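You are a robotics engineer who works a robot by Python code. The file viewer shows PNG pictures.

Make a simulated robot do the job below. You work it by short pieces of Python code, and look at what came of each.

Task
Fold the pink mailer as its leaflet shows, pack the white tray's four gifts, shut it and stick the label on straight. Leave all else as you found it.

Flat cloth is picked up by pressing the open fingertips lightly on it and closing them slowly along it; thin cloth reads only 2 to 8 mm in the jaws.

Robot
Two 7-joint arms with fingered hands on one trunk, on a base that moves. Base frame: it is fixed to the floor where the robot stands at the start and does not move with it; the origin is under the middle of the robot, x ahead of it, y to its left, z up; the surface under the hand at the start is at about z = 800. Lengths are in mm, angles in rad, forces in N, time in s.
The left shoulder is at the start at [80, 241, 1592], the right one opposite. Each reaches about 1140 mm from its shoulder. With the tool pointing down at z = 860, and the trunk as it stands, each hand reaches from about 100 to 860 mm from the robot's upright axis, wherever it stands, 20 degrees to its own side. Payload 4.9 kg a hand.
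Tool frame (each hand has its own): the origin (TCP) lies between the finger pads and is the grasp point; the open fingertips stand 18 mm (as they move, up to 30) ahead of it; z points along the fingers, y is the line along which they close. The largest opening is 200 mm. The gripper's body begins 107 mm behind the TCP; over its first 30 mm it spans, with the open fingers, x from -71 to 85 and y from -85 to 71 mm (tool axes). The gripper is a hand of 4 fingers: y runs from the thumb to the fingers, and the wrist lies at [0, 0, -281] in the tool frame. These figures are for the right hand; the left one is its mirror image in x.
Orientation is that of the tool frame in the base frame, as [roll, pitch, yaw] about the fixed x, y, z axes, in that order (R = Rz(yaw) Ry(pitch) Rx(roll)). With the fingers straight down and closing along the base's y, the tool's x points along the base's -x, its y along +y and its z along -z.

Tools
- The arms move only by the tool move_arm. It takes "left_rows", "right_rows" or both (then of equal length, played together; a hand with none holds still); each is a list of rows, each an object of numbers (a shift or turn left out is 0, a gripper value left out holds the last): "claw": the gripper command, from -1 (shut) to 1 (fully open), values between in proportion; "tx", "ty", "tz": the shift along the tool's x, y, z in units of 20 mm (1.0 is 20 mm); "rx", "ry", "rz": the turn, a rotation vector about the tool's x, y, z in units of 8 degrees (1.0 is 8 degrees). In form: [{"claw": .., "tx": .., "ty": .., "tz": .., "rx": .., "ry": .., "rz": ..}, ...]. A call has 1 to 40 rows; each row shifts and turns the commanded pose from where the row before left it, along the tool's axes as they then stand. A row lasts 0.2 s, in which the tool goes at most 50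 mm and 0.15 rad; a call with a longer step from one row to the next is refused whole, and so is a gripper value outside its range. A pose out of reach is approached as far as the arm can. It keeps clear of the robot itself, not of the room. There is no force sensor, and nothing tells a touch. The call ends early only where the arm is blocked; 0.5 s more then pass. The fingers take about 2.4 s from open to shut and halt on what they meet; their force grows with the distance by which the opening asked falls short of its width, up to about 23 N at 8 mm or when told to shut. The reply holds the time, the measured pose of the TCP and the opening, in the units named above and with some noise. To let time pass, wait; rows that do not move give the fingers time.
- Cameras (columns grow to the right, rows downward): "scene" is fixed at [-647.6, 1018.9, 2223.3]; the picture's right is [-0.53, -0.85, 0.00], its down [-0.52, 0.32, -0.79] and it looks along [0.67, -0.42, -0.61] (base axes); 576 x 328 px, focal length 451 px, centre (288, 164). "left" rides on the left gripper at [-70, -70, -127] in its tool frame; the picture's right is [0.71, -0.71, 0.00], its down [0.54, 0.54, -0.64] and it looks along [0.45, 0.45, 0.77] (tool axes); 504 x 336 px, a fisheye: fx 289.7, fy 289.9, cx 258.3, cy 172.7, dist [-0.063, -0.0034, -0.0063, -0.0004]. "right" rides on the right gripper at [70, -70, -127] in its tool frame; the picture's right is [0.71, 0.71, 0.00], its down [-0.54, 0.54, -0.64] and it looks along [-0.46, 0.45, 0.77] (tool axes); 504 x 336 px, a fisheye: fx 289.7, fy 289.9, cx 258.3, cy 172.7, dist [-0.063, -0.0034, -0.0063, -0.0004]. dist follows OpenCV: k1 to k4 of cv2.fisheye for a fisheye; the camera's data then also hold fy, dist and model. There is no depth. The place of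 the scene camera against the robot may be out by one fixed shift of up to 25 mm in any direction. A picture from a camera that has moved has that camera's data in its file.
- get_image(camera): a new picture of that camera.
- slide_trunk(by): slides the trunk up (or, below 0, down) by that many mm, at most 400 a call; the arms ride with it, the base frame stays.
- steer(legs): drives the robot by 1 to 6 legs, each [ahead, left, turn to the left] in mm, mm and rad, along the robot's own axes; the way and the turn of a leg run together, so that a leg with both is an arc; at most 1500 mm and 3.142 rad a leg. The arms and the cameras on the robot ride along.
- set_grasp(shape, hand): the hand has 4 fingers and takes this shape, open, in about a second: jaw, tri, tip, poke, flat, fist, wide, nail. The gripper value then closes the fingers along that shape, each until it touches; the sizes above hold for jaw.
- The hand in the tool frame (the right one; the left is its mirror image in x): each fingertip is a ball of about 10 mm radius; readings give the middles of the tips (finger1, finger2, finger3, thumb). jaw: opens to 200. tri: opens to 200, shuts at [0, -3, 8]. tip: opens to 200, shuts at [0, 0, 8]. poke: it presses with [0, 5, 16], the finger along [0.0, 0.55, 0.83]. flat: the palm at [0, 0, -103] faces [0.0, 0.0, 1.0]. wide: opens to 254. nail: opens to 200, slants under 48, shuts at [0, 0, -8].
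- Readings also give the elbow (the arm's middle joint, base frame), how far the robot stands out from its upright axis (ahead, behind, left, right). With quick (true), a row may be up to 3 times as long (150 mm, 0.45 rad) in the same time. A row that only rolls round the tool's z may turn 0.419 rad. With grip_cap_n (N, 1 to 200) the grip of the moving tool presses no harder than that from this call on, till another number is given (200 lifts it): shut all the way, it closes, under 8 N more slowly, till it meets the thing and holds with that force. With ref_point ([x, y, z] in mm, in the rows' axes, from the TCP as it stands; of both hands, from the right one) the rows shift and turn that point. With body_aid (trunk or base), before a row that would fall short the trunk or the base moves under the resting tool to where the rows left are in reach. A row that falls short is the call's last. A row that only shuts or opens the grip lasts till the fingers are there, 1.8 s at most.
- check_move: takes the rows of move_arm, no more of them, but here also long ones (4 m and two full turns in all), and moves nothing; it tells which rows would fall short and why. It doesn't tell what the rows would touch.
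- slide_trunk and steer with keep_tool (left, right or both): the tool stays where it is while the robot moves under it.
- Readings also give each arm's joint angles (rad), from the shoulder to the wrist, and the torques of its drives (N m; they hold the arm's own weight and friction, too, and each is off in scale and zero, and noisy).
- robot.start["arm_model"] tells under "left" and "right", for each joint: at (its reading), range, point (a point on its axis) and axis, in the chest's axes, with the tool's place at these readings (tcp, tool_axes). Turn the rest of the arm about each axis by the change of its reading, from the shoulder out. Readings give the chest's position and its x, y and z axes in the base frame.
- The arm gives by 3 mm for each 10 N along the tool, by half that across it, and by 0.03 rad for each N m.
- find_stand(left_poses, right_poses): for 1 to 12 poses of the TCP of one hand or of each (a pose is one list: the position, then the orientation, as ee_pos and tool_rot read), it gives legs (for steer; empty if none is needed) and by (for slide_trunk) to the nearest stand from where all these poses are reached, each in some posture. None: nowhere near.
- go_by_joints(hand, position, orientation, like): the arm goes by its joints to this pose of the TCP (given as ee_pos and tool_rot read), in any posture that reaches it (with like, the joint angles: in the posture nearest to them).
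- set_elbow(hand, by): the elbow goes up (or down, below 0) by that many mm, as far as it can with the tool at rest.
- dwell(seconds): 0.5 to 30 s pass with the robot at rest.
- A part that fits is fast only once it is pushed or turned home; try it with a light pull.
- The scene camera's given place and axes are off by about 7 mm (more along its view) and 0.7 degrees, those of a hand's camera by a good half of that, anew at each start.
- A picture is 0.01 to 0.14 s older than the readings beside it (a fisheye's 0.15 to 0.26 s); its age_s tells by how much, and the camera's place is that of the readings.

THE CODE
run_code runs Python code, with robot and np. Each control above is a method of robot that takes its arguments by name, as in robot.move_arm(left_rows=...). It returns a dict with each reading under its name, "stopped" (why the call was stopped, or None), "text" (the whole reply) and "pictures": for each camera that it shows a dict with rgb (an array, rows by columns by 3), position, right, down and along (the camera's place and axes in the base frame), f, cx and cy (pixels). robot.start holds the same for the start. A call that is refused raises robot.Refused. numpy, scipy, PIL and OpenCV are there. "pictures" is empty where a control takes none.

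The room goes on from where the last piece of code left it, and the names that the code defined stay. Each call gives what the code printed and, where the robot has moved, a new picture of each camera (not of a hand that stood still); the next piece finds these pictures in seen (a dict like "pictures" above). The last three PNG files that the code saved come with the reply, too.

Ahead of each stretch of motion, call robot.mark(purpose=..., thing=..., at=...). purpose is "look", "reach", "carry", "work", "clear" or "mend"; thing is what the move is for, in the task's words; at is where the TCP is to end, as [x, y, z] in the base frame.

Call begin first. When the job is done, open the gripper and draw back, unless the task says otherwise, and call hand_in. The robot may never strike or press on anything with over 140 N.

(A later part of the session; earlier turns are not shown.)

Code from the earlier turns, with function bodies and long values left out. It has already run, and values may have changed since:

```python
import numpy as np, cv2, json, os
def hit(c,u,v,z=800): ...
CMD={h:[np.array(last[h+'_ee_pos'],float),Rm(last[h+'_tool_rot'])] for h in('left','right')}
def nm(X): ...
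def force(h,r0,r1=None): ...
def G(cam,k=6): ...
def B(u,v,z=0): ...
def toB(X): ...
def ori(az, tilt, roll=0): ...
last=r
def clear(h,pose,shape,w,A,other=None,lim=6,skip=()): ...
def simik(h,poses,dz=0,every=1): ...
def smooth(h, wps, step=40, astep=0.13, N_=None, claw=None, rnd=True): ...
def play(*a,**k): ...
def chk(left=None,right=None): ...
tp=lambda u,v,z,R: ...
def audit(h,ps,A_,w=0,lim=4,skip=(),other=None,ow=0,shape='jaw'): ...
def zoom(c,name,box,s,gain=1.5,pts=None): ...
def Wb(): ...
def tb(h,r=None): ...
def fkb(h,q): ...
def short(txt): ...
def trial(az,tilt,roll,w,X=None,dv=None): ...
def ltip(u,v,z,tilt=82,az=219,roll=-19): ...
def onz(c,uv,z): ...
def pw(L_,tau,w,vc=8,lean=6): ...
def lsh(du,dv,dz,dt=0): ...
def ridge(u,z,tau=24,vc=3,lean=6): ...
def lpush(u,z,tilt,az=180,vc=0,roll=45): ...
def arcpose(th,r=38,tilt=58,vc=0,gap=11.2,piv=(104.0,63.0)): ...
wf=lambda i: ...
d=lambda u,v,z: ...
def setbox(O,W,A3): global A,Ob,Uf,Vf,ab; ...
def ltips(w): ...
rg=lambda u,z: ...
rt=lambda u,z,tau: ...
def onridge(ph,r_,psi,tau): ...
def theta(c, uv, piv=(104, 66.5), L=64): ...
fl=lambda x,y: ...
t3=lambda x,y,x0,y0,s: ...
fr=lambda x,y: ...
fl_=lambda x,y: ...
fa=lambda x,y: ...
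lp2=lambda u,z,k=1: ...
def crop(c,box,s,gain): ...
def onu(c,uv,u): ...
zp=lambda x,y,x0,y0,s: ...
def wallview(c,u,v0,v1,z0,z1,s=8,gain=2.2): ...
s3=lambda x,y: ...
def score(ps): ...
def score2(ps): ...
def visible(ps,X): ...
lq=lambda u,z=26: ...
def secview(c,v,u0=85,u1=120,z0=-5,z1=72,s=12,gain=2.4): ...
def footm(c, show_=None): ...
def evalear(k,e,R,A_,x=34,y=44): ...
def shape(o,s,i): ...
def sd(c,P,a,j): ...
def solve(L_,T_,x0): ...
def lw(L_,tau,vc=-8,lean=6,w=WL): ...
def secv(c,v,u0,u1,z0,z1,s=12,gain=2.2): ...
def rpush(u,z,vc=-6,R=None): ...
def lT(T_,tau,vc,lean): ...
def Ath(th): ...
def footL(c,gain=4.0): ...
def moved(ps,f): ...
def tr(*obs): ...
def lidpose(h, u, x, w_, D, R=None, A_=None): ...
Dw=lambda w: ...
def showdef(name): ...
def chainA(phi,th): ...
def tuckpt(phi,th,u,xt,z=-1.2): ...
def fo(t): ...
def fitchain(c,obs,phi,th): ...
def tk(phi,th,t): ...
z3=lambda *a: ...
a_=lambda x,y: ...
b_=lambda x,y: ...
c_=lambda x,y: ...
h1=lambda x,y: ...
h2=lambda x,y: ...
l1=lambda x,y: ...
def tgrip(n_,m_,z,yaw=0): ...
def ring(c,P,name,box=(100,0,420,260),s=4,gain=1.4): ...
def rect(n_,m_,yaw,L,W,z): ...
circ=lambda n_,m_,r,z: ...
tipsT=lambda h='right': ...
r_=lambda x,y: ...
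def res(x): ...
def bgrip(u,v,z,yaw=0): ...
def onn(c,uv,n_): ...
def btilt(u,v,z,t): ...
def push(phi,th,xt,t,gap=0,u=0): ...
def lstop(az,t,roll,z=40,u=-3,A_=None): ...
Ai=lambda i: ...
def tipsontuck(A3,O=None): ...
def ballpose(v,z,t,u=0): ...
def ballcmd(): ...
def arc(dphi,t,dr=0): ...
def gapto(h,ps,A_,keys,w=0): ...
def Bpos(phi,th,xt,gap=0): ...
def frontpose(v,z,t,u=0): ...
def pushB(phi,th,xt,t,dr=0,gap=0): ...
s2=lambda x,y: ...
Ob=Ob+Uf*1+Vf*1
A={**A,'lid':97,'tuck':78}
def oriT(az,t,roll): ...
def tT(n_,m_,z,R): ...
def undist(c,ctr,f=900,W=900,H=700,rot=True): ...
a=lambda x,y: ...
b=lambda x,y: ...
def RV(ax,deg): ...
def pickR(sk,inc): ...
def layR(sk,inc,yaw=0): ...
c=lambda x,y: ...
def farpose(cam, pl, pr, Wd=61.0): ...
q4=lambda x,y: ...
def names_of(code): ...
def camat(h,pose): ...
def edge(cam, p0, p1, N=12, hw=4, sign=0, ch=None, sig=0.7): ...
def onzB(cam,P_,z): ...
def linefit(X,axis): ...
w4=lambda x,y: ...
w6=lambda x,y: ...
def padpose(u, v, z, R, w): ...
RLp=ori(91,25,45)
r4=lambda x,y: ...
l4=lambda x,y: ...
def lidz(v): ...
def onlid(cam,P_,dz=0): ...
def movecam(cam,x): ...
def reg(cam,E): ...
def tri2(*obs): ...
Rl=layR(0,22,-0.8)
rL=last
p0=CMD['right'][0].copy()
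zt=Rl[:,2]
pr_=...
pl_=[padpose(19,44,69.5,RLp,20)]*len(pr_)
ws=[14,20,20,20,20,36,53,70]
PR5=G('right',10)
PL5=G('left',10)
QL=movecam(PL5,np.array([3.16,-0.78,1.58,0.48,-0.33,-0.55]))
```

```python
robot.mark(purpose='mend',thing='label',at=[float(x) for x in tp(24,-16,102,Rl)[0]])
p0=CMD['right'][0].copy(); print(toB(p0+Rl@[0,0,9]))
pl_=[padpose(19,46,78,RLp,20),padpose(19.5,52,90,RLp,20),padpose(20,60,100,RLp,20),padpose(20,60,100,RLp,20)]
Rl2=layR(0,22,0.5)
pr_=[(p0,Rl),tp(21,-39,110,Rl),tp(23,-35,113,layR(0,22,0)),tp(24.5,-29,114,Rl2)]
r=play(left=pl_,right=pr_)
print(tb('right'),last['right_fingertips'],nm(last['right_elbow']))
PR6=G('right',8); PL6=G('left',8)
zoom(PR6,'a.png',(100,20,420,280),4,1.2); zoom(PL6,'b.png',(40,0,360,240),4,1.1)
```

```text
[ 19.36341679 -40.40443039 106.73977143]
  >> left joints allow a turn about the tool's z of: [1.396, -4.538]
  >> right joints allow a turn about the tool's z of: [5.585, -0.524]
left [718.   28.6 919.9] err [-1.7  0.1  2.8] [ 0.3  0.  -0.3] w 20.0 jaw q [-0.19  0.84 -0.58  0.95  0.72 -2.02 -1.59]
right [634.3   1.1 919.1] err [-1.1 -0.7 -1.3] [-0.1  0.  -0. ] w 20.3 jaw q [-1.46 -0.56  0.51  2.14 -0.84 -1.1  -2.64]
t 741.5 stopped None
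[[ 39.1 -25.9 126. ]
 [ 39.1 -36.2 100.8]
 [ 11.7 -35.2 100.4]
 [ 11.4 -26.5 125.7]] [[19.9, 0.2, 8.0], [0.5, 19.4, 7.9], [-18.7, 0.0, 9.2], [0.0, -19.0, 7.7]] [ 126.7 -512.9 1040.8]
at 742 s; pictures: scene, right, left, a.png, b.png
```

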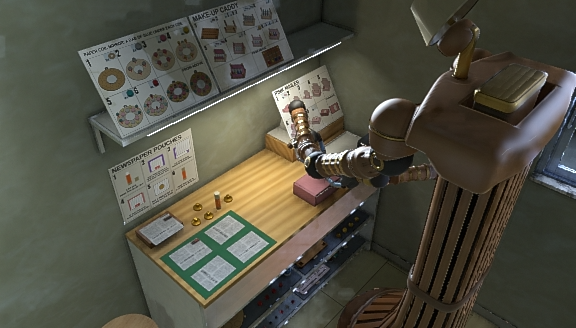

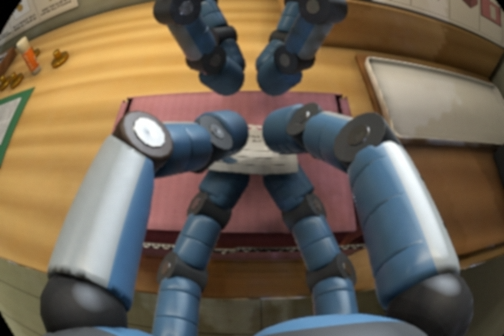

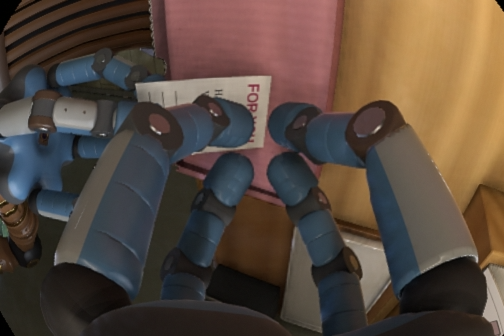

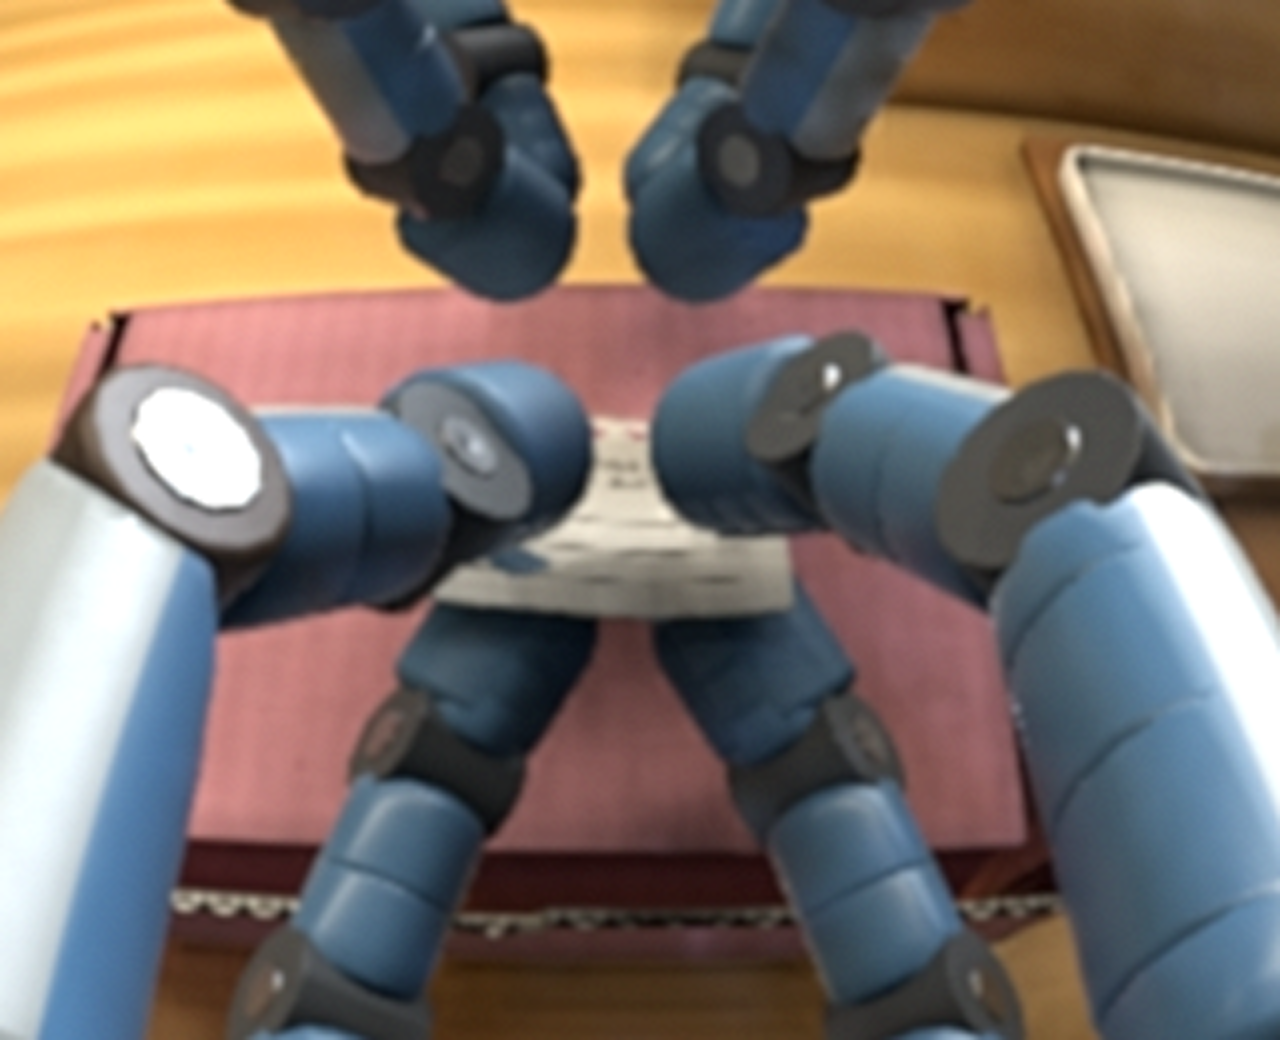

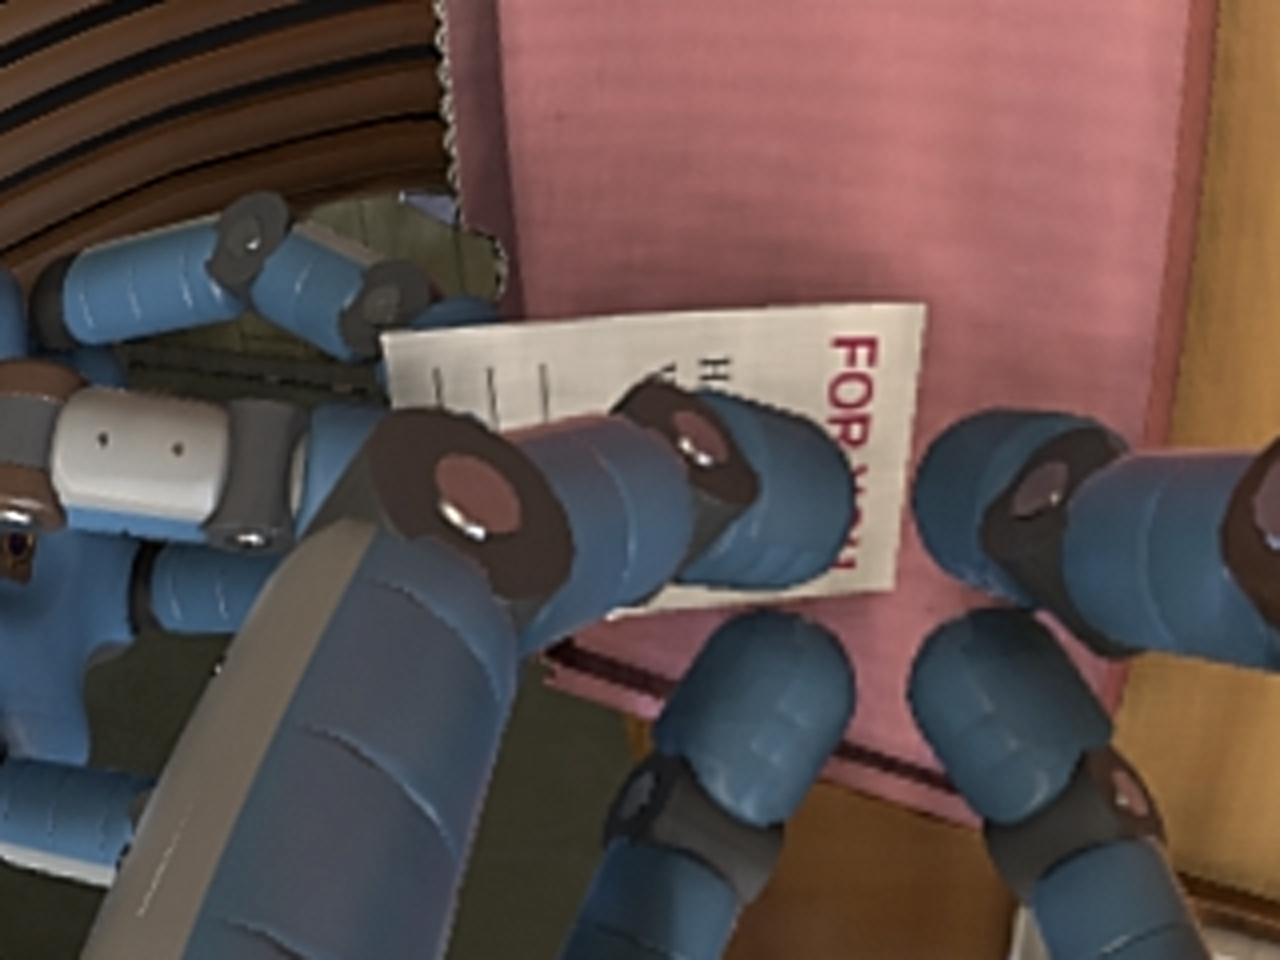

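```python
def regL(P,fr,bk,rt):
    E={'front':edge(P,l4(*fr[0]),l4(*fr[1]),10,hw=3),'back':edge(P,l4(*bk[0]),l4(*bk[1]),10,hw=2.5),'right':np.concatenate([edge(P,l4(*a_),l4(*b_),3,hw=1.5) for a_,b_ in rt])}
    for k,P_ in E.items(): print(' ',k,linefit(onlid(P,P_),0 if k in('front','back') else 1), onlid(P,P_).mean(0).round(1))
    return reg(P,E)
QL=regL(PL6,[(498,15),(521,280)],[(1186,15),(1143,420)],[((590,650),(660,677)),((860,745),(925,767))])
for dz in (0.5,3,6):
    X=onlid(QL,[l4(925,303),l4(893,590)],dz); print(dz,X.round(1).tolist(),'width',np.linalg.norm(X[1]-X[0]).round(1),'yaw',np.degrees(np.arctan2(X[1,1]-X[0,1],X[1,0]-X[0,0])).round(1))
for z in (108,112,116): print('near left',toB(hit(QL,*l4(381,336),Ob[2]+z)).round(1))
zoom(PR6,'a.png',(170,90,330,210),8,1.4)
```

```text
front {'yaw': -0.02, 'at0': -57.1, 'rms': 0.06, 'rng': [-61.0, -2.0]} [-32.  -57.1  61. ]
  back {'yaw': 0.09, 'at0': 73.2, 'rms': 0.09, 'rng': [-66.0, 1.0]} [-33.1  73.1  66. ]
  right {'yaw': 0.91, 'at0': 93.0, 'rms': 0.16, 'rng': [-53.0, 39.0]} [93.1 -5.3 63. ]
reg [ 3.23 -0.79  1.32  0.37 -0.31 -0.22] rms 0.2
0.5 [[-6.6, 34.0, 65.0], [53.8, 29.1, 64.8]] width 60.6 yaw -4.6
3 [[-7.6, 35.0, 67.5], [51.9, 30.2, 67.4]] width 59.7 yaw -4.6
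6 [[-8.9, 36.2, 70.6], [49.5, 31.5, 70.4]] width 58.6 yaw -4.6
near left [ -6.5 -50.4 108. ]
near left [ -8.7 -45.6 112. ]
near left [-10.9 -40.8 116. ]
at 742 s; pictures: a.png
```

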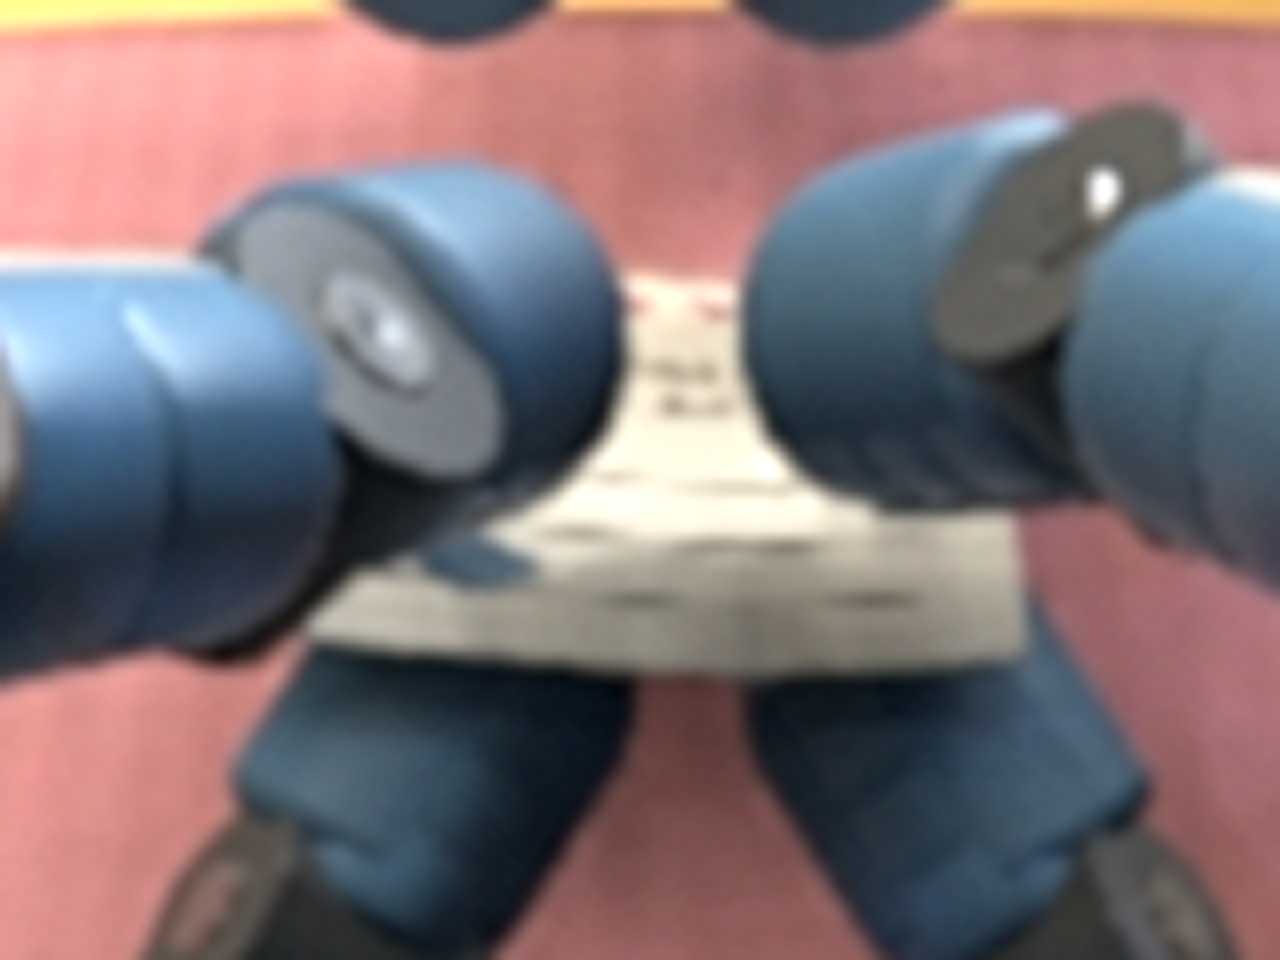

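```python
Rl3=layR(0,22,4.5)
pr_=smooth('right',[tp(26.5,-19,102,Rl3)],step=6,astep=.03)
print(len(pr_),audit('right',pr_,A,w=20,lim=5,other=[CMD['left']],ow=20),short(chk(right=pr_)))
r=play(right=pr_)
print(tb('right'),last['right_fingertips'],nm(last['right_elbow']))
PR7=G('right',8); PL7=G('left',8)
zoom(PR7,'a.png',(100,20,420,280),4,1.2); zoom(PL7,'b.png',(40,0,360,240),4,1.1)
```

```text
3 0 every row is in reach
  >> right joints allow a turn about the tool's z of: [4.887, -0.524]
left [718.   28.6 920. ] err [-1.7  0.1  2.9] [ 0.3  0.  -0.3] w 20.0 jaw q [-0.19  0.84 -0.58  0.96  0.72 -2.02 -1.59]
right [6.443e+02 6.000e-01 9.079e+02] err [-1.5 -1.3 -0.5] [-0.3 -0.4  0. ] w 20.5 jaw q [-1.48 -0.6   0.54  2.11 -0.81 -1.   -2.64]
t 742.8 stopped None
[[ 41.1 -15.4 115. ]
 [ 41.9 -25.6  89.7]
 [ 13.6 -26.8  88.2]
 [ 13.6 -18.  114.4]] [[19.9, 0.2, 8.0], [0.5, 19.4, 7.9], [-20.1, -0.1, 9.3], [0.0, -19.0, 7.7]] [ 130.2 -528.3 1046.8]
at 743 s; pictures: scene, right, a.png, b.png
```

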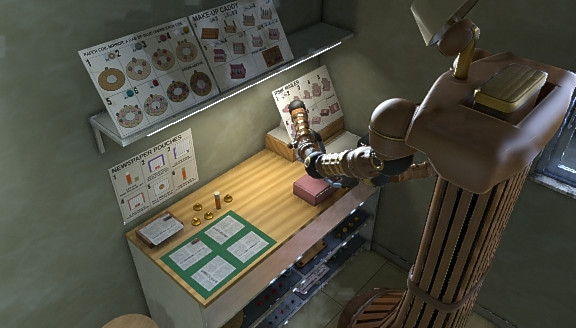

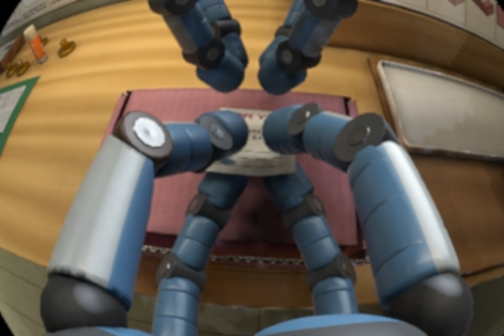

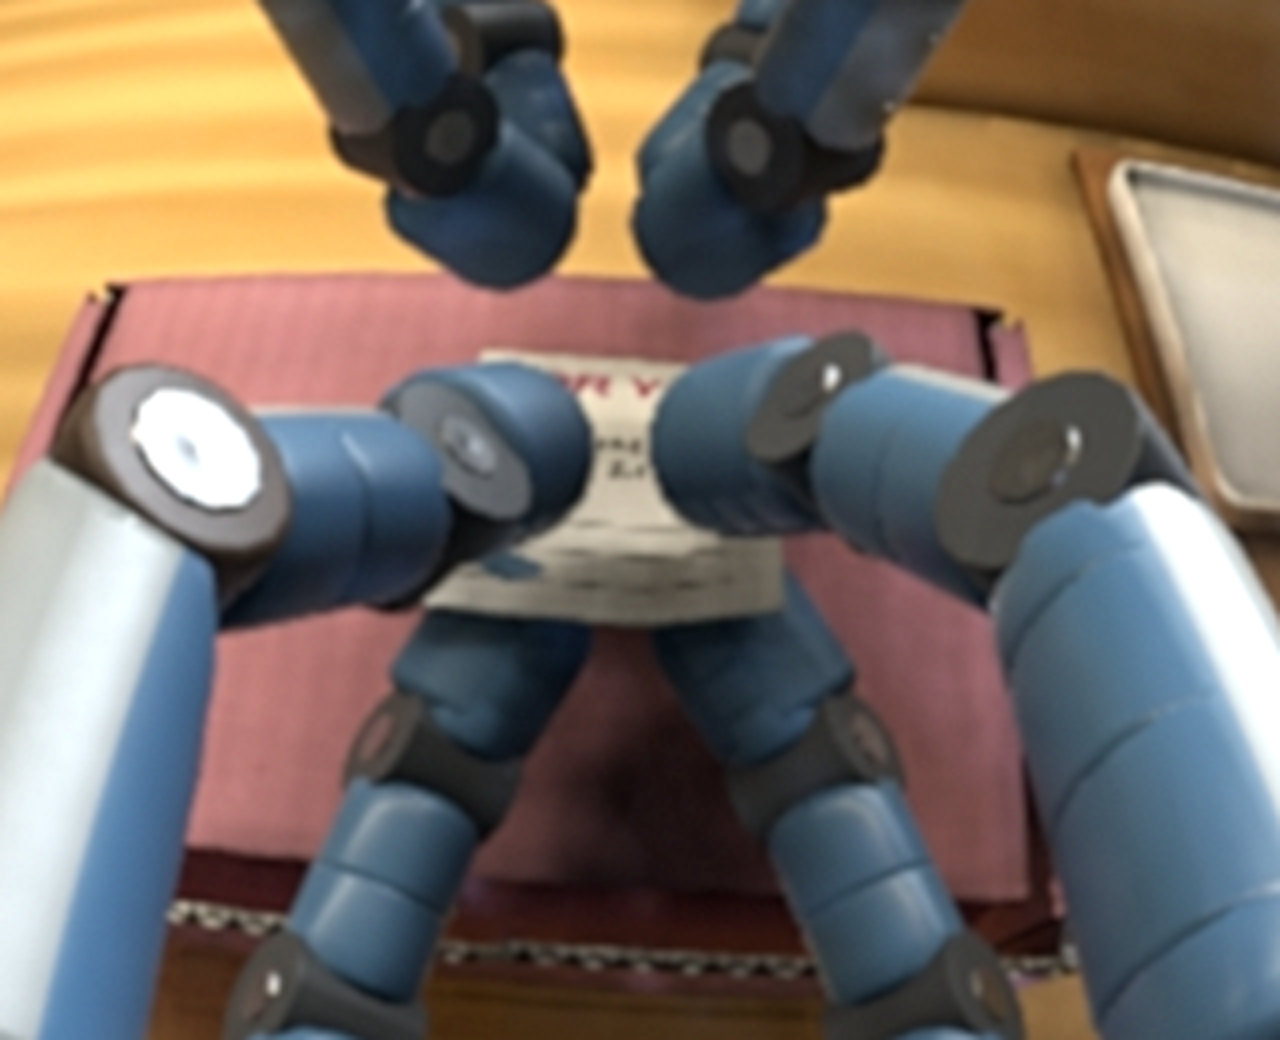

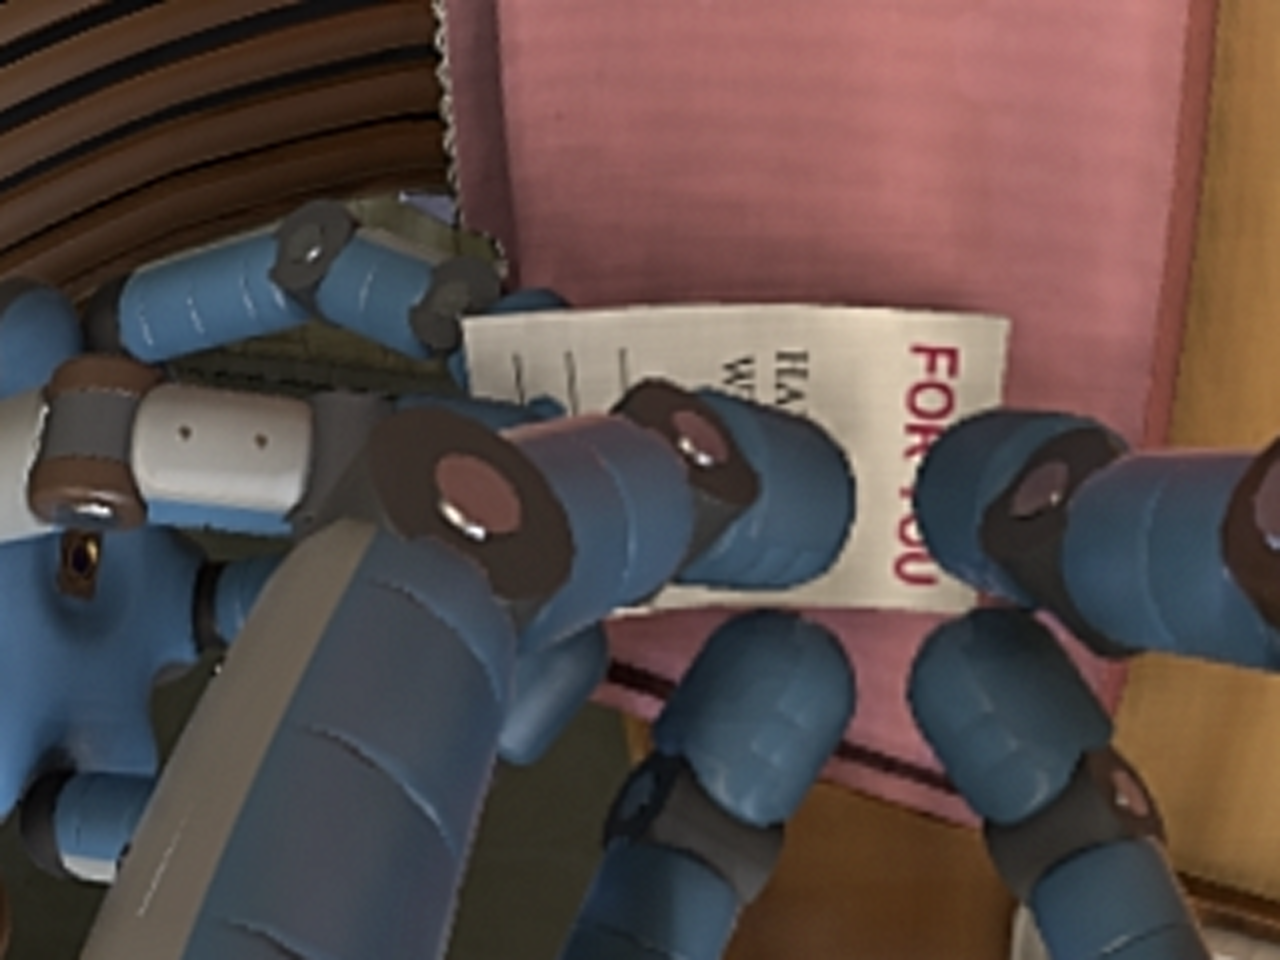

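```python
QL=regL(PL7,[(498,15),(521,280)],[(1186,15),(1143,420)],[((625,663),(660,677)),((860,745),(925,767))])
Ef=np.r_[edge(PL7,l4(1009,328),l4(1003,400),6,hw=2.5,ch=(0,1,0))]
print('L far',linefit(onlid(QL,Ef,.5),0),onlid(QL,[l4(1010,319),l4(978,603)],.5).round(1))
for z in (100,104,108): print('near left',toB(hit(QL,*l4(461,319),Ob[2]+z)).round(1))
ER={'back':np.r_[edge(PR7,r4(140,283),r4(420,273),8,hw=3),edge(PR7,r4(580,277),r4(630,279),2,hw=3),edge(PR7,r4(780,290),r4(960,308),5,hw=3)],
    'front':np.r_[edge(PR7,r4(198,849),r4(285,859),3),edge(PR7,r4(490,876),r4(540,880),3),edge(PR7,r4(970,897),r4(1015,898),2)],
    'left':edge(PR7,r4(120,300),r4(98,355),4,hw=1.5),'right':np.r_[edge(PR7,r4(977,322),r4(983,375),3,hw=1.5),edge(PR7,r4(1025,800),r4(1028,885),3,hw=1.5)]}
for k,P_ in ER.items(): print(k,linefit(onlid(PR7,P_),0 if k in('front','back') else 1), onlid(PR7,P_).mean(0).round(1))
QR=reg(PR7,ER)
Er=edge(PR7,r4(495,351),r4(680,359),10,hw=1.8,ch=(0,1,0),sign=1); print('R far',linefit(onlid(QR,Er,.5),0),onlid(QR,[r4(481,351)],.5))
print('near right',[toB(hit(QR,*r4(783,608),Ob[2]+z)).round(1) for z in (100,104,108)])
```

```text
front {'yaw': -1.12, 'at0': -58.2, 'rms': 0.95, 'rng': [-61.0, -2.0]} [-31.8 -57.5  61. ]
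  back {'yaw': 0.06, 'at0': 73.2, 'rms': 0.09, 'rng': [-66.0, 1.0]} [-32.9  73.1  66. ]
  right {'yaw': 0.98, 'at0': 93.2, 'rms': 0.1, 'rng': [-41.0, 39.0]} [93.3 -2.5 63.1]
reg [ 3.87 -1.46  1.43  0.52 -0.13  0.02] rms 0.63
L far {'yaw': -2.58, 'at0': 48.9, 'rms': 0.09, 'rng': [-5.0, 9.0]} [[-6.4 49.3 65.6]
 [51.1 47.3 65.5]]
near left [ -6.8 -36.8 100. ]
near left [ -8.8 -32.7 104. ]
near left [-10.9 -28.6 108. ]
back {'yaw': 0.89, 'at0': 65.7, 'rms': 0.13, 'rng': [-92.0, 94.0]} [-3.3 65.7 65.7]
front {'yaw': 0.67, 'at0': -62.4, 'rms': 0.18, 'rng': [-42.0, 96.0]} [ 15.1 -62.2  60.8]
left {'yaw': 0.11, 'at0': -94.5, 'rms': 0.03, 'rng': [57.0, 41.0]} [-94.6  49.3  65.1]
right {'yaw': 0.62, 'at0': 97.7, 'rms': 0.09, 'rng': [62.0, -59.0]} [97.7  1.6 63.3]
reg [ 0.73  2.84  3.43  0.16  0.59 -0.35] rms 0.32
R far {'yaw': -2.52, 'at0': 50.3, 'rms': 0.18, 'rng': [-5.0, 34.0]} [[-7.48863756 50.06185432 65.62122562]]
near right [array([ 50.6, -25.8, 100. ]), array([ 50.2, -28. , 104. ]), array([ 49.7, -30.2, 108. ])]
at 743 s; pictures: none, as the robot has not moved
```

```python
Rl4=layR(0,22,8)
pr_=smooth('right',[tp(27,-17,99.5,Rl4)],step=3,astep=.03)
print(len(pr_),audit('right',pr_,A,w=20,lim=6,other=[CMD['left']],ow=20),short(chk(right=pr_)))
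r=play(right=pr_)
print(tb('right'),last['right_fingertips'],nm(last['right_elbow']))
PR8=G('right',8); PL8=G('left',8)
zoom(PR8,'a.png',(100,20,420,280),4,1.2); zoom(PL8,'b.png',(40,0,360,240),4,1.1)
```

```text
right 2 [ 28. -25. 103.] [('F', 'f2p', 6)]
3 1 every row is in reach
  >> right joints allow a turn about the tool's z of: [4.712, -0.524]
left [718.   28.6 920. ] err [-1.7  0.1  2.9] [ 0.3  0.  -0.3] w 20.0 jaw q [-0.19  0.84 -0.58  0.96  0.72 -2.02 -1.59]
right [6.478e+02 1.000e-01 9.047e+02] err [-0.2 -1.3 -1.2] [-0.3 -0.1  0.2] w 21.2 jaw q [-1.49 -0.64  0.57  2.11 -0.78 -0.92 -2.65]
t 743.8 stopped None
[[ 41.6 -11.3 111.7]
 [ 43.  -21.5  86.4]
 [ 15.8 -25.4  85. ]
 [ 14.3 -15.7 111.2]] [[19.9, 0.2, 8.0], [0.5, 19.4, 7.9], [-19.8, 0.8, 8.4], [0.0, -19.0, 7.7]] [ 132.9 -544.8 1054.7]
at 744 s; pictures: scene, right, a.png, b.png
```

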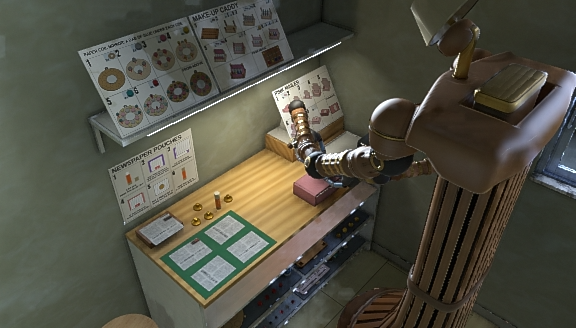

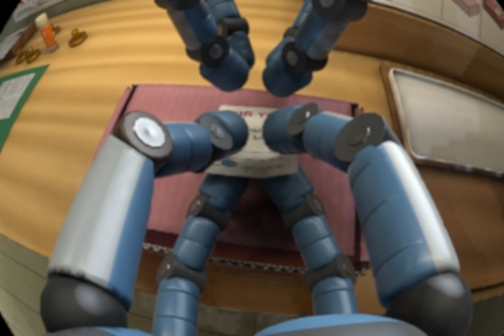

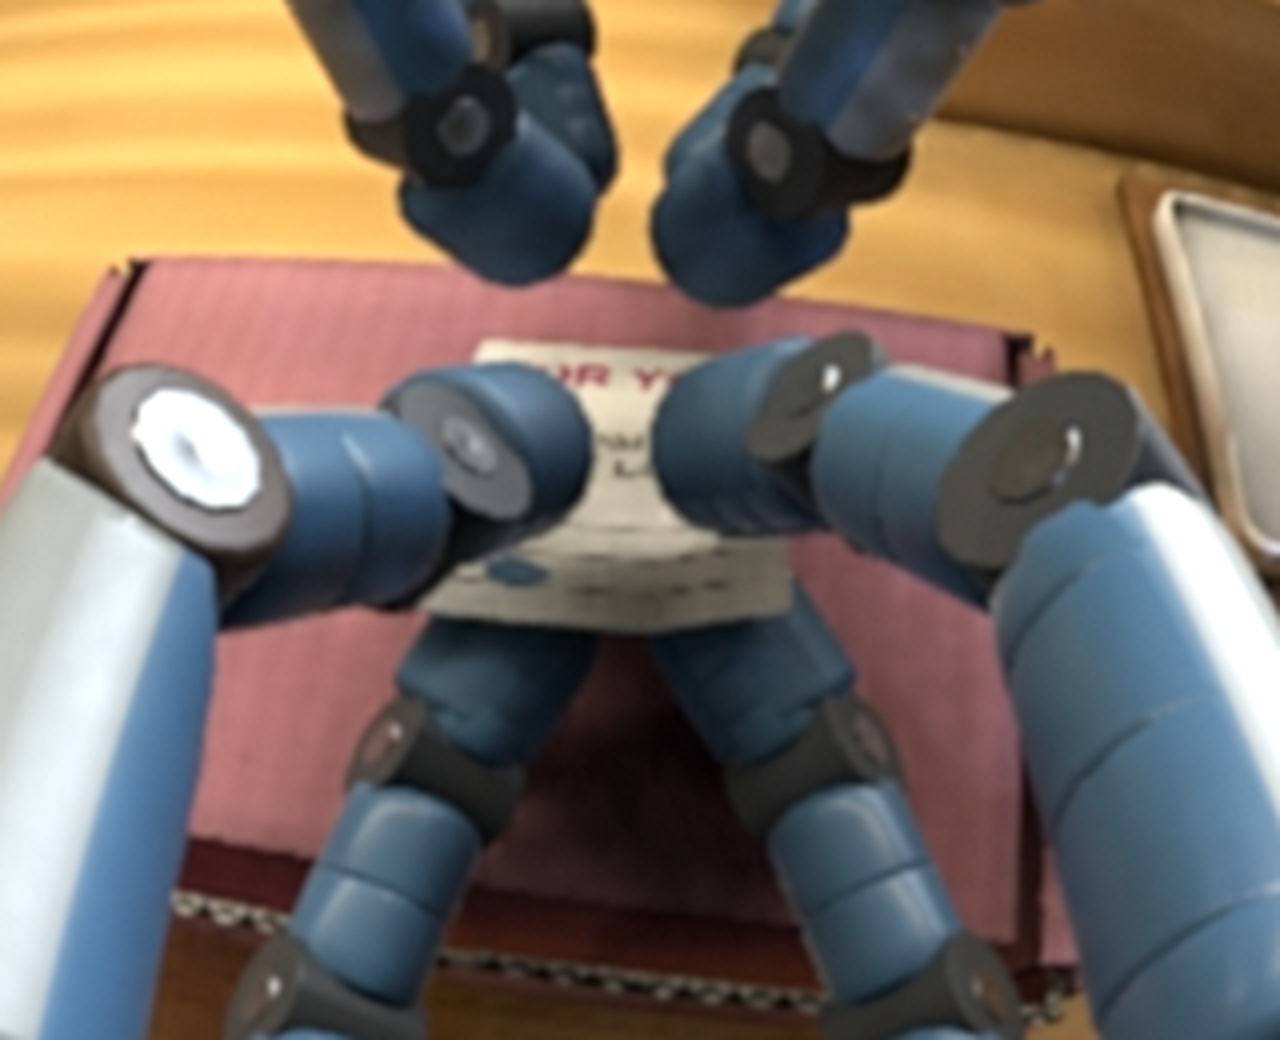

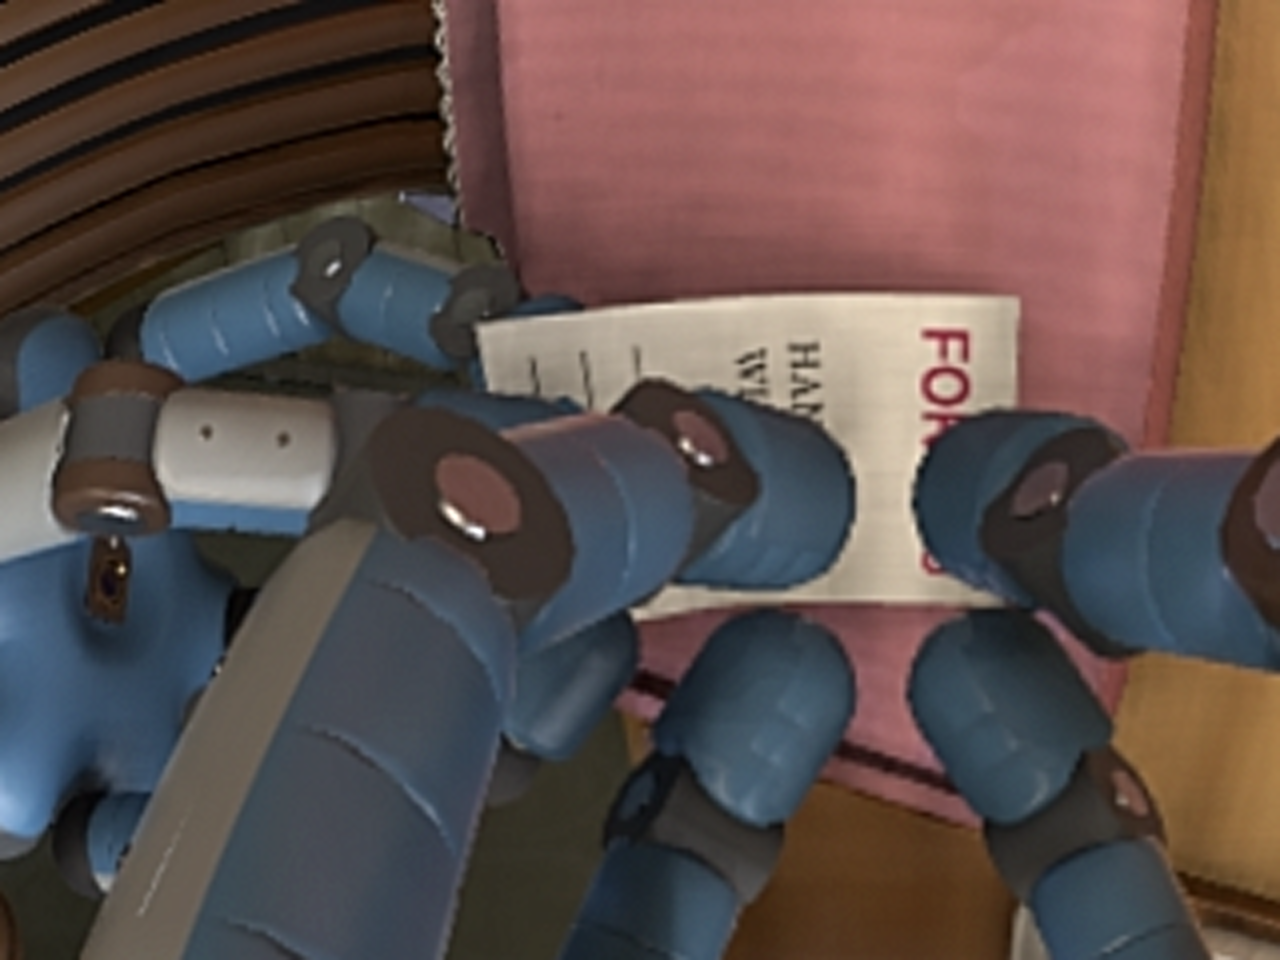

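```python
QL=regL(PL8,[(498,15),(516,220)],[(1186,15),(1143,420)],[((645,672),(660,677)),((860,745),(925,767))])
Ef=np.r_[edge(PL8,l4(1020,306),l4(1017,400),8,hw=2.5,ch=(0,1,0))]
print('L far',linefit(onlid(QL,Ef,.5),0),onlid(QL,[l4(1020,297),l4(1000,605)],.5).round(1))
for z in (100,104,108): print('near left',toB(hit(QL,*l4(475,325),Ob[2]+z)).round(1))
ER={'back':np.r_[edge(PR8,r4(160,258),r4(420,262),8,hw=3),edge(PR8,r4(590,276),r4(640,281),2,hw=3),edge(PR8,r4(800,299),r4(990,333),5,hw=3)],
    'front':np.r_[edge(PR8,r4(198,838),r4(300,856),3),edge(PR8,r4(490,885),r4(560,896),3),edge(PR8,r4(985,941),r4(1005,942),2)],
    'left':edge(PR8,r4(138,275),r4(104,350),4,hw=1.5),'right':np.r_[edge(PR8,r4(1005,348),r4(1006,378),3,hw=1.5),edge(PR8,r4(1020,830),r4(1017,930),3,hw=1.5)]}
for k,P_ in ER.items(): print(k,linefit(onlid(PR8,P_),0 if k in('front','back') else 1), onlid(PR8,P_).mean(0).round(1))
QR=reg(PR8,ER)
Er=edge(PR8,r4(495,340),r4(690,352),10,hw=2,ch=(0,1,0),sign=1); print('R far',linefit(onlid(QR,Er,.5),0),onlid(QR,[r4(480,339)],.5))
print('near right',[toB(hit(QR,*r4(791,610),Ob[2]+z)).round(1) for z in (100,104,108)])
oth=('right',CMD['right'],'jaw',20)
for t,w,v in [(25,20,45),(25,20,38),(25,8,36),(25,0,34),(25,0,28),(10,20,45),(10,8,42),(35,0,30),(35,20,40)]:
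    R_=ori(91,t,45); print(t,w,v,[c_ for c_ in clear('left',padpose(19,v,73,R_,w),'jaw',w,A,other=oth,lim=12) if 'HAND' in c_[0]])
```

```text
front {'yaw': 0.18, 'at0': -57.1, 'rms': 0.14, 'rng': [-61.0, -16.0]} [-38.6 -57.2  61. ]
  back {'yaw': 0.05, 'at0': 73.2, 'rms': 0.07, 'rng': [-66.0, 1.0]} [-32.9  73.1  66. ]
  right {'yaw': 0.97, 'at0': 93.2, 'rms': 0.06, 'rng': [-35.0, 39.0]} [93.2 -1.  63.2]
reg [ 2.93 -0.68  1.12  0.34 -0.37 -0.27] rms 0.18
L far {'yaw': 2.06, 'at0': 50.7, 'rms': 0.13, 'rng': [-9.0, 8.0]} [[-11.1  50.6  65.6]
 [ 49.9  51.2  65.7]]
near left [ -6.8 -34.  100. ]
near left [ -8.9 -30.  104. ]
near left [-11.  -25.9 108. ]
back {'yaw': 0.46, 'at0': 66.0, 'rms': 0.08, 'rng': [-94.0, 95.0]} [-5.6 65.9 65.7]
front {'yaw': 0.48, 'at0': -62.9, 'rms': 0.19, 'rng': [-39.0, 97.0]} [ 19.3 -62.7  60.8]
left {'yaw': -0.06, 'at0': -95.6, 'rms': 0.05, 'rng': [58.0, 36.0]} [-95.5  47.   65. ]
right {'yaw': 0.5, 'at0': 97.9, 'rms': 0.1, 'rng': [61.0, -60.0]} [97.9  2.6 63.3]
reg [ 0.33  3.74  2.43  0.17  0.34 -0.21] rms 0.3
R far {'yaw': 2.62, 'at0': 52.1, 'rms': 0.19, 'rng': [-8.0, 31.0]} [[-11.65839143  51.94657339  65.6934391 ]]
near right [array([ 52.2, -22.1, 100. ]), array([ 51.8, -24.4, 104. ]), array([ 51.5, -26.6, 108. ])]
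25 20 45 [('HAND f1tip', 'f2m', 9)]
25 20 38 [('HAND f1tip', 'f2m', 3)]
25 8 36 [('HAND f1tip', 'f2m', 8)]
25 0 34 [('HAND f1tip', 'f2m', 11)]
25 0 28 [('HAND f1tip', 'f2m', 5)]
10 20 45 [('HAND f1tip', 'f2m', -1)]
10 8 42 [('HAND f1tip', 'f2m', 2)]
35 0 30 [('HAND f1tip', 'f2m', 13)]
35 20 40 [('HAND f1tip', 'f2d', 11)]
at 744 s; pictures: none, as the robot has not moved
```

```python
Rl5=layR(0,22,6.2)
r=play(right=[tp(26.3,-17,99.5,Rl5),tp(26.3,-17,99.5,Rl5)],quiet=True)
PR9=G('right',6); PL9=G('left',6)
print(tb('right'),nm(last['right_elbow']))
def far_L(P,Q,x0,y0,y1=400):
    Ef=edge(P,l4(x0,y0+12),l4(x0-3,y1),8,hw=4,ch=(0,1,0),sign=1); return linefit(onlid(Q,Ef,.5),0)
QL=regL(PL9,[(498,15),(516,220)],[(1186,15),(1143,420)],[((645,672),(660,677)),((860,745),(925,767))])
print('L far',far_L(PL9,QL,1018,303))
El=edge(PL9,l4(900,300),l4(1005,303),6,hw=5,ch=(0,1,0),sign=1); print('L left',linefit(onlid(QL,El,.5),1),onlid(QL,El,.5)[-1])
zoom(PR9,'a.png',(100,20,420,280),4,1.2); zoom(PL9,'b.png',(40,0,360,240),4,1.1)
```

```text
>> right joints allow a turn about the tool's z of: [4.712, -0.524]
[[ 40.  -12.3 113. ]
 [ 41.1 -22.5  87.7]
 [ 13.1 -26.4  87. ]
 [ 12.6 -15.8 112.5]] [ 134.5 -535.7 1052. ]
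  front {'yaw': 0.24, 'at0': -56.8, 'rms': 0.11, 'rng': [-61.0, -16.0]} [-38.8 -56.9  61. ]
  back {'yaw': 0.04, 'at0': 73.3, 'rms': 0.06, 'rng': [-66.0, 1.0]} [-33.1  73.3  66. ]
  right {'yaw': 1.1, 'at0': 93.2, 'rms': 0.1, 'rng': [-35.0, 39.0]} [93.2 -1.  63.2]
reg [ 2.93 -0.75  1.34  0.34 -0.36 -0.35] rms 0.2
L far {'yaw': 0.36, 'at0': 50.0, 'rms': 0.1, 'rng': [-8.0, 8.0]}
L left {'yaw': 8.57, 'at0': -2.6, 'rms': 0.1, 'rng': [29.0, 48.0]} [-9.67464661 47.92204095 65.53915502]
at 745 s; pictures: scene, a.png, b.png
```

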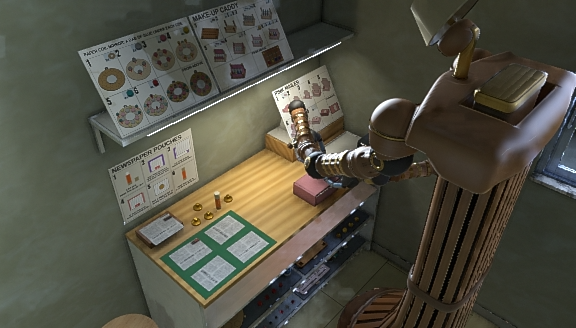

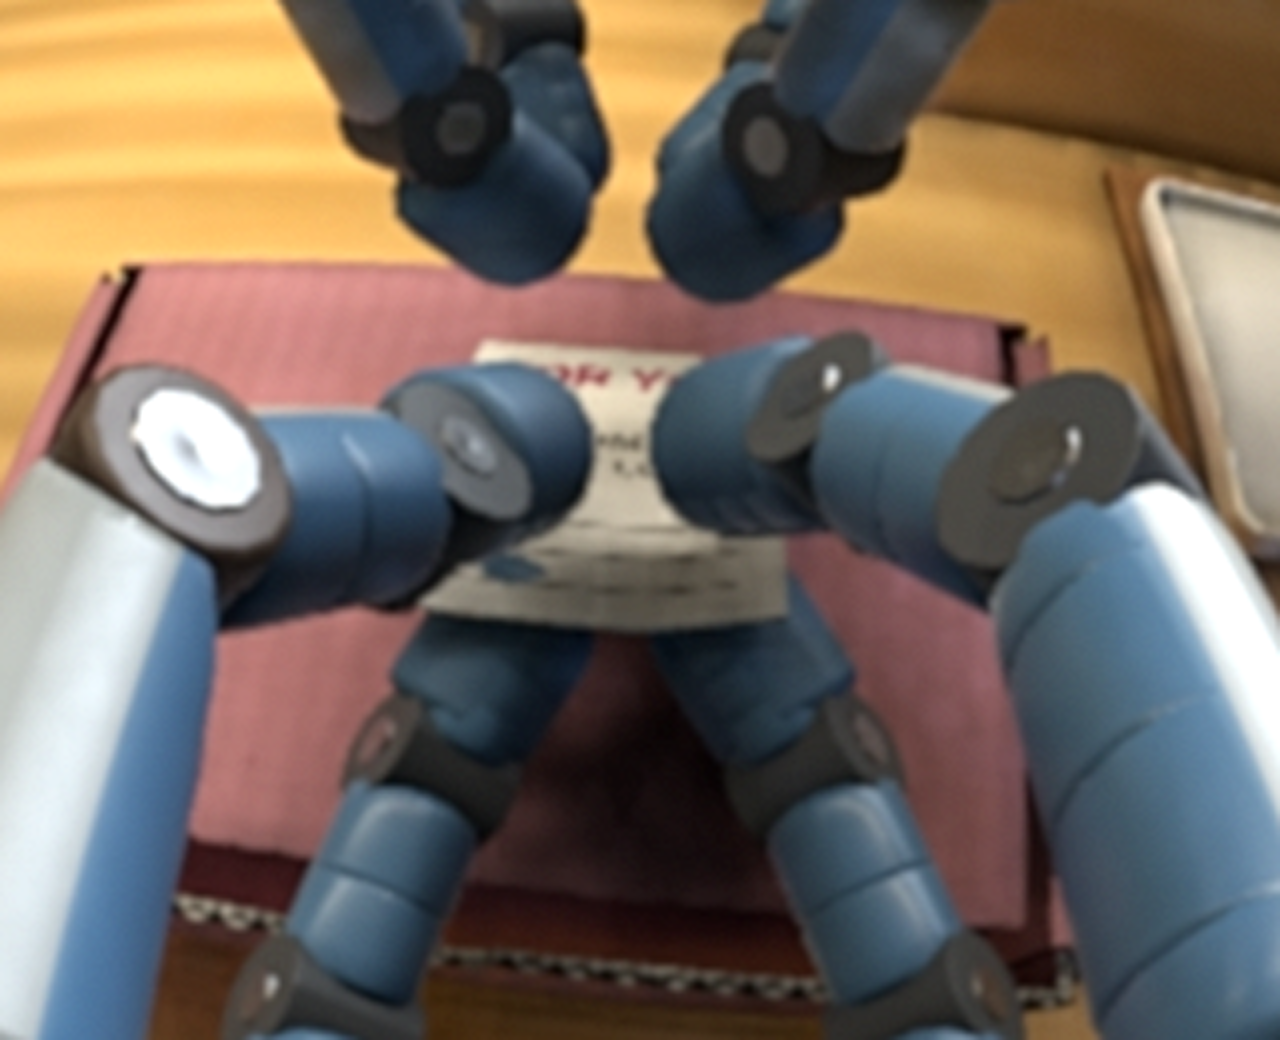

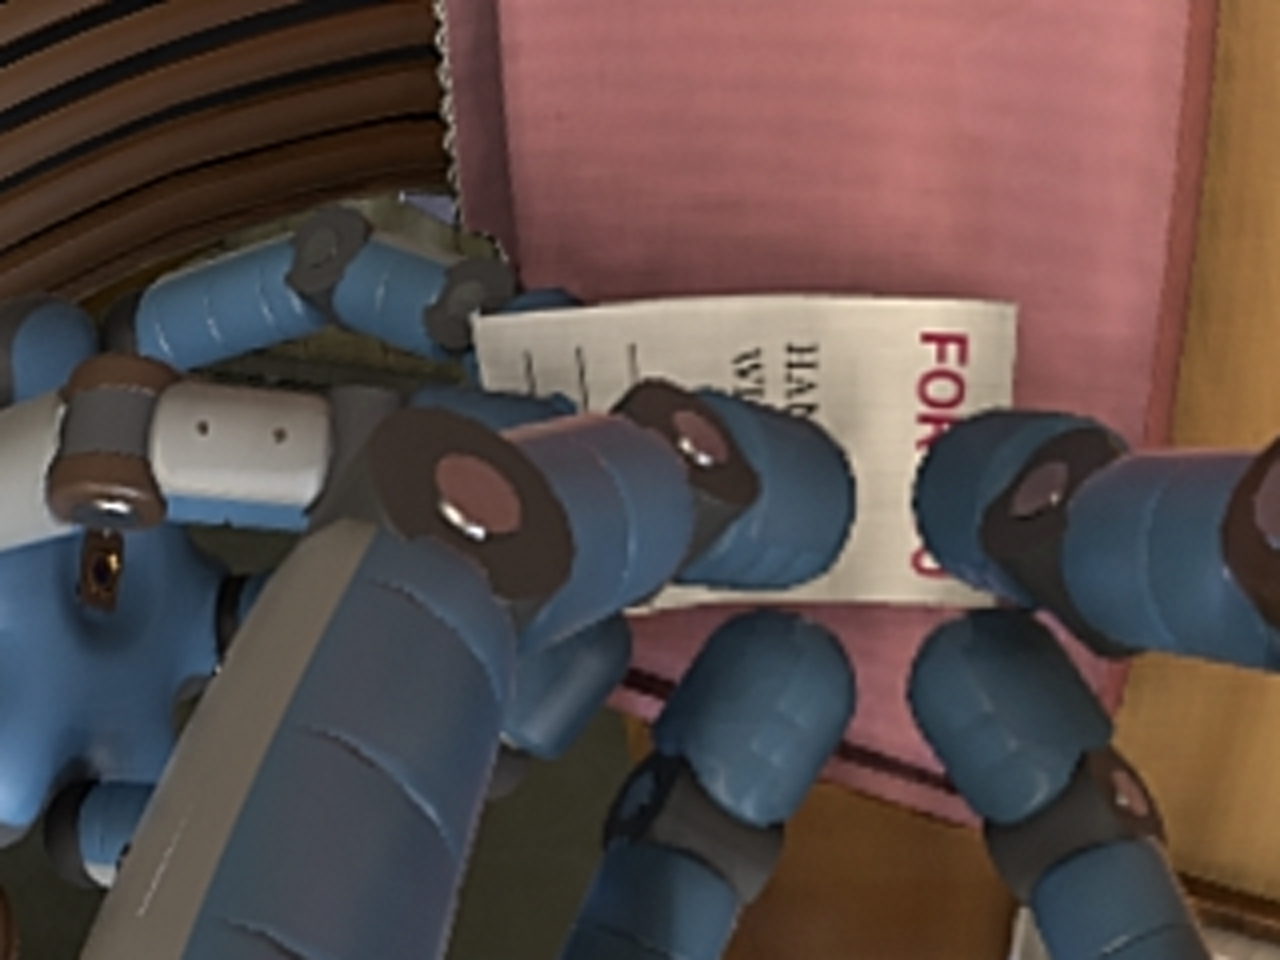

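```python
RLp=ori(91,28,45)
robot.mark(purpose='work',thing='label',at=[float(x) for x in padpose(17.5,43,66,RLp,20)[0]])
pl_=[padpose(19,53,91,ori(91,26.5,45),20),padpose(17.5,45,81,RLp,20),padpose(17.5,43,74,RLp,20),padpose(17.5,43,69,RLp,20),padpose(17.5,43,65.5,RLp,20)]+[padpose(17.5,43,65.5,RLp,20)]*3
print(audit('left',pl_,A,w=20,lim=-3,skip=('lid',),other=[CMD['right']],ow=20))
rL=last
r=play(left=pl_)
print(tb('right').mean(0),tb('left'),force('left',rL),force('right',rL))
PR10=G('right',6); PL10=G('left',6)
zoom(PR10,'a.png',(100,20,420,280),4,1.2); zoom(PL10,'b.png',(40,0,360,240),4,1.2)
```

```text
0
  >> left joints allow a turn about the tool's z of: [1.396, -4.538]
left [704.2  25.5 889.2] err [ 0.8 -1.3  6.1] [ 0.4  0.  -0.3] w 20.4 jaw q [-0.21  0.83 -0.58  0.87  0.73 -1.99 -1.62]
right [647.    1.8 905.9] err [-0.7 -0.5  0. ] [-0.2 -0.1  0.1] w 20.7 jaw q [-1.48 -0.62  0.56  2.11 -0.79 -0.96 -2.64]
t 746.6 stopped None
[ 26.925 -18.775  99.6  ] [[ 5.2 18.3 85.8]
 [33.9 19.5 85.7]
 [31.3 43.7 74.5]
 [ 6.8 42.7 74.5]] [-0.7 -0.7 12.2] [ 1.3 -0.6 -0.8]
at 747 s; pictures: scene, left, a.png, b.png
```

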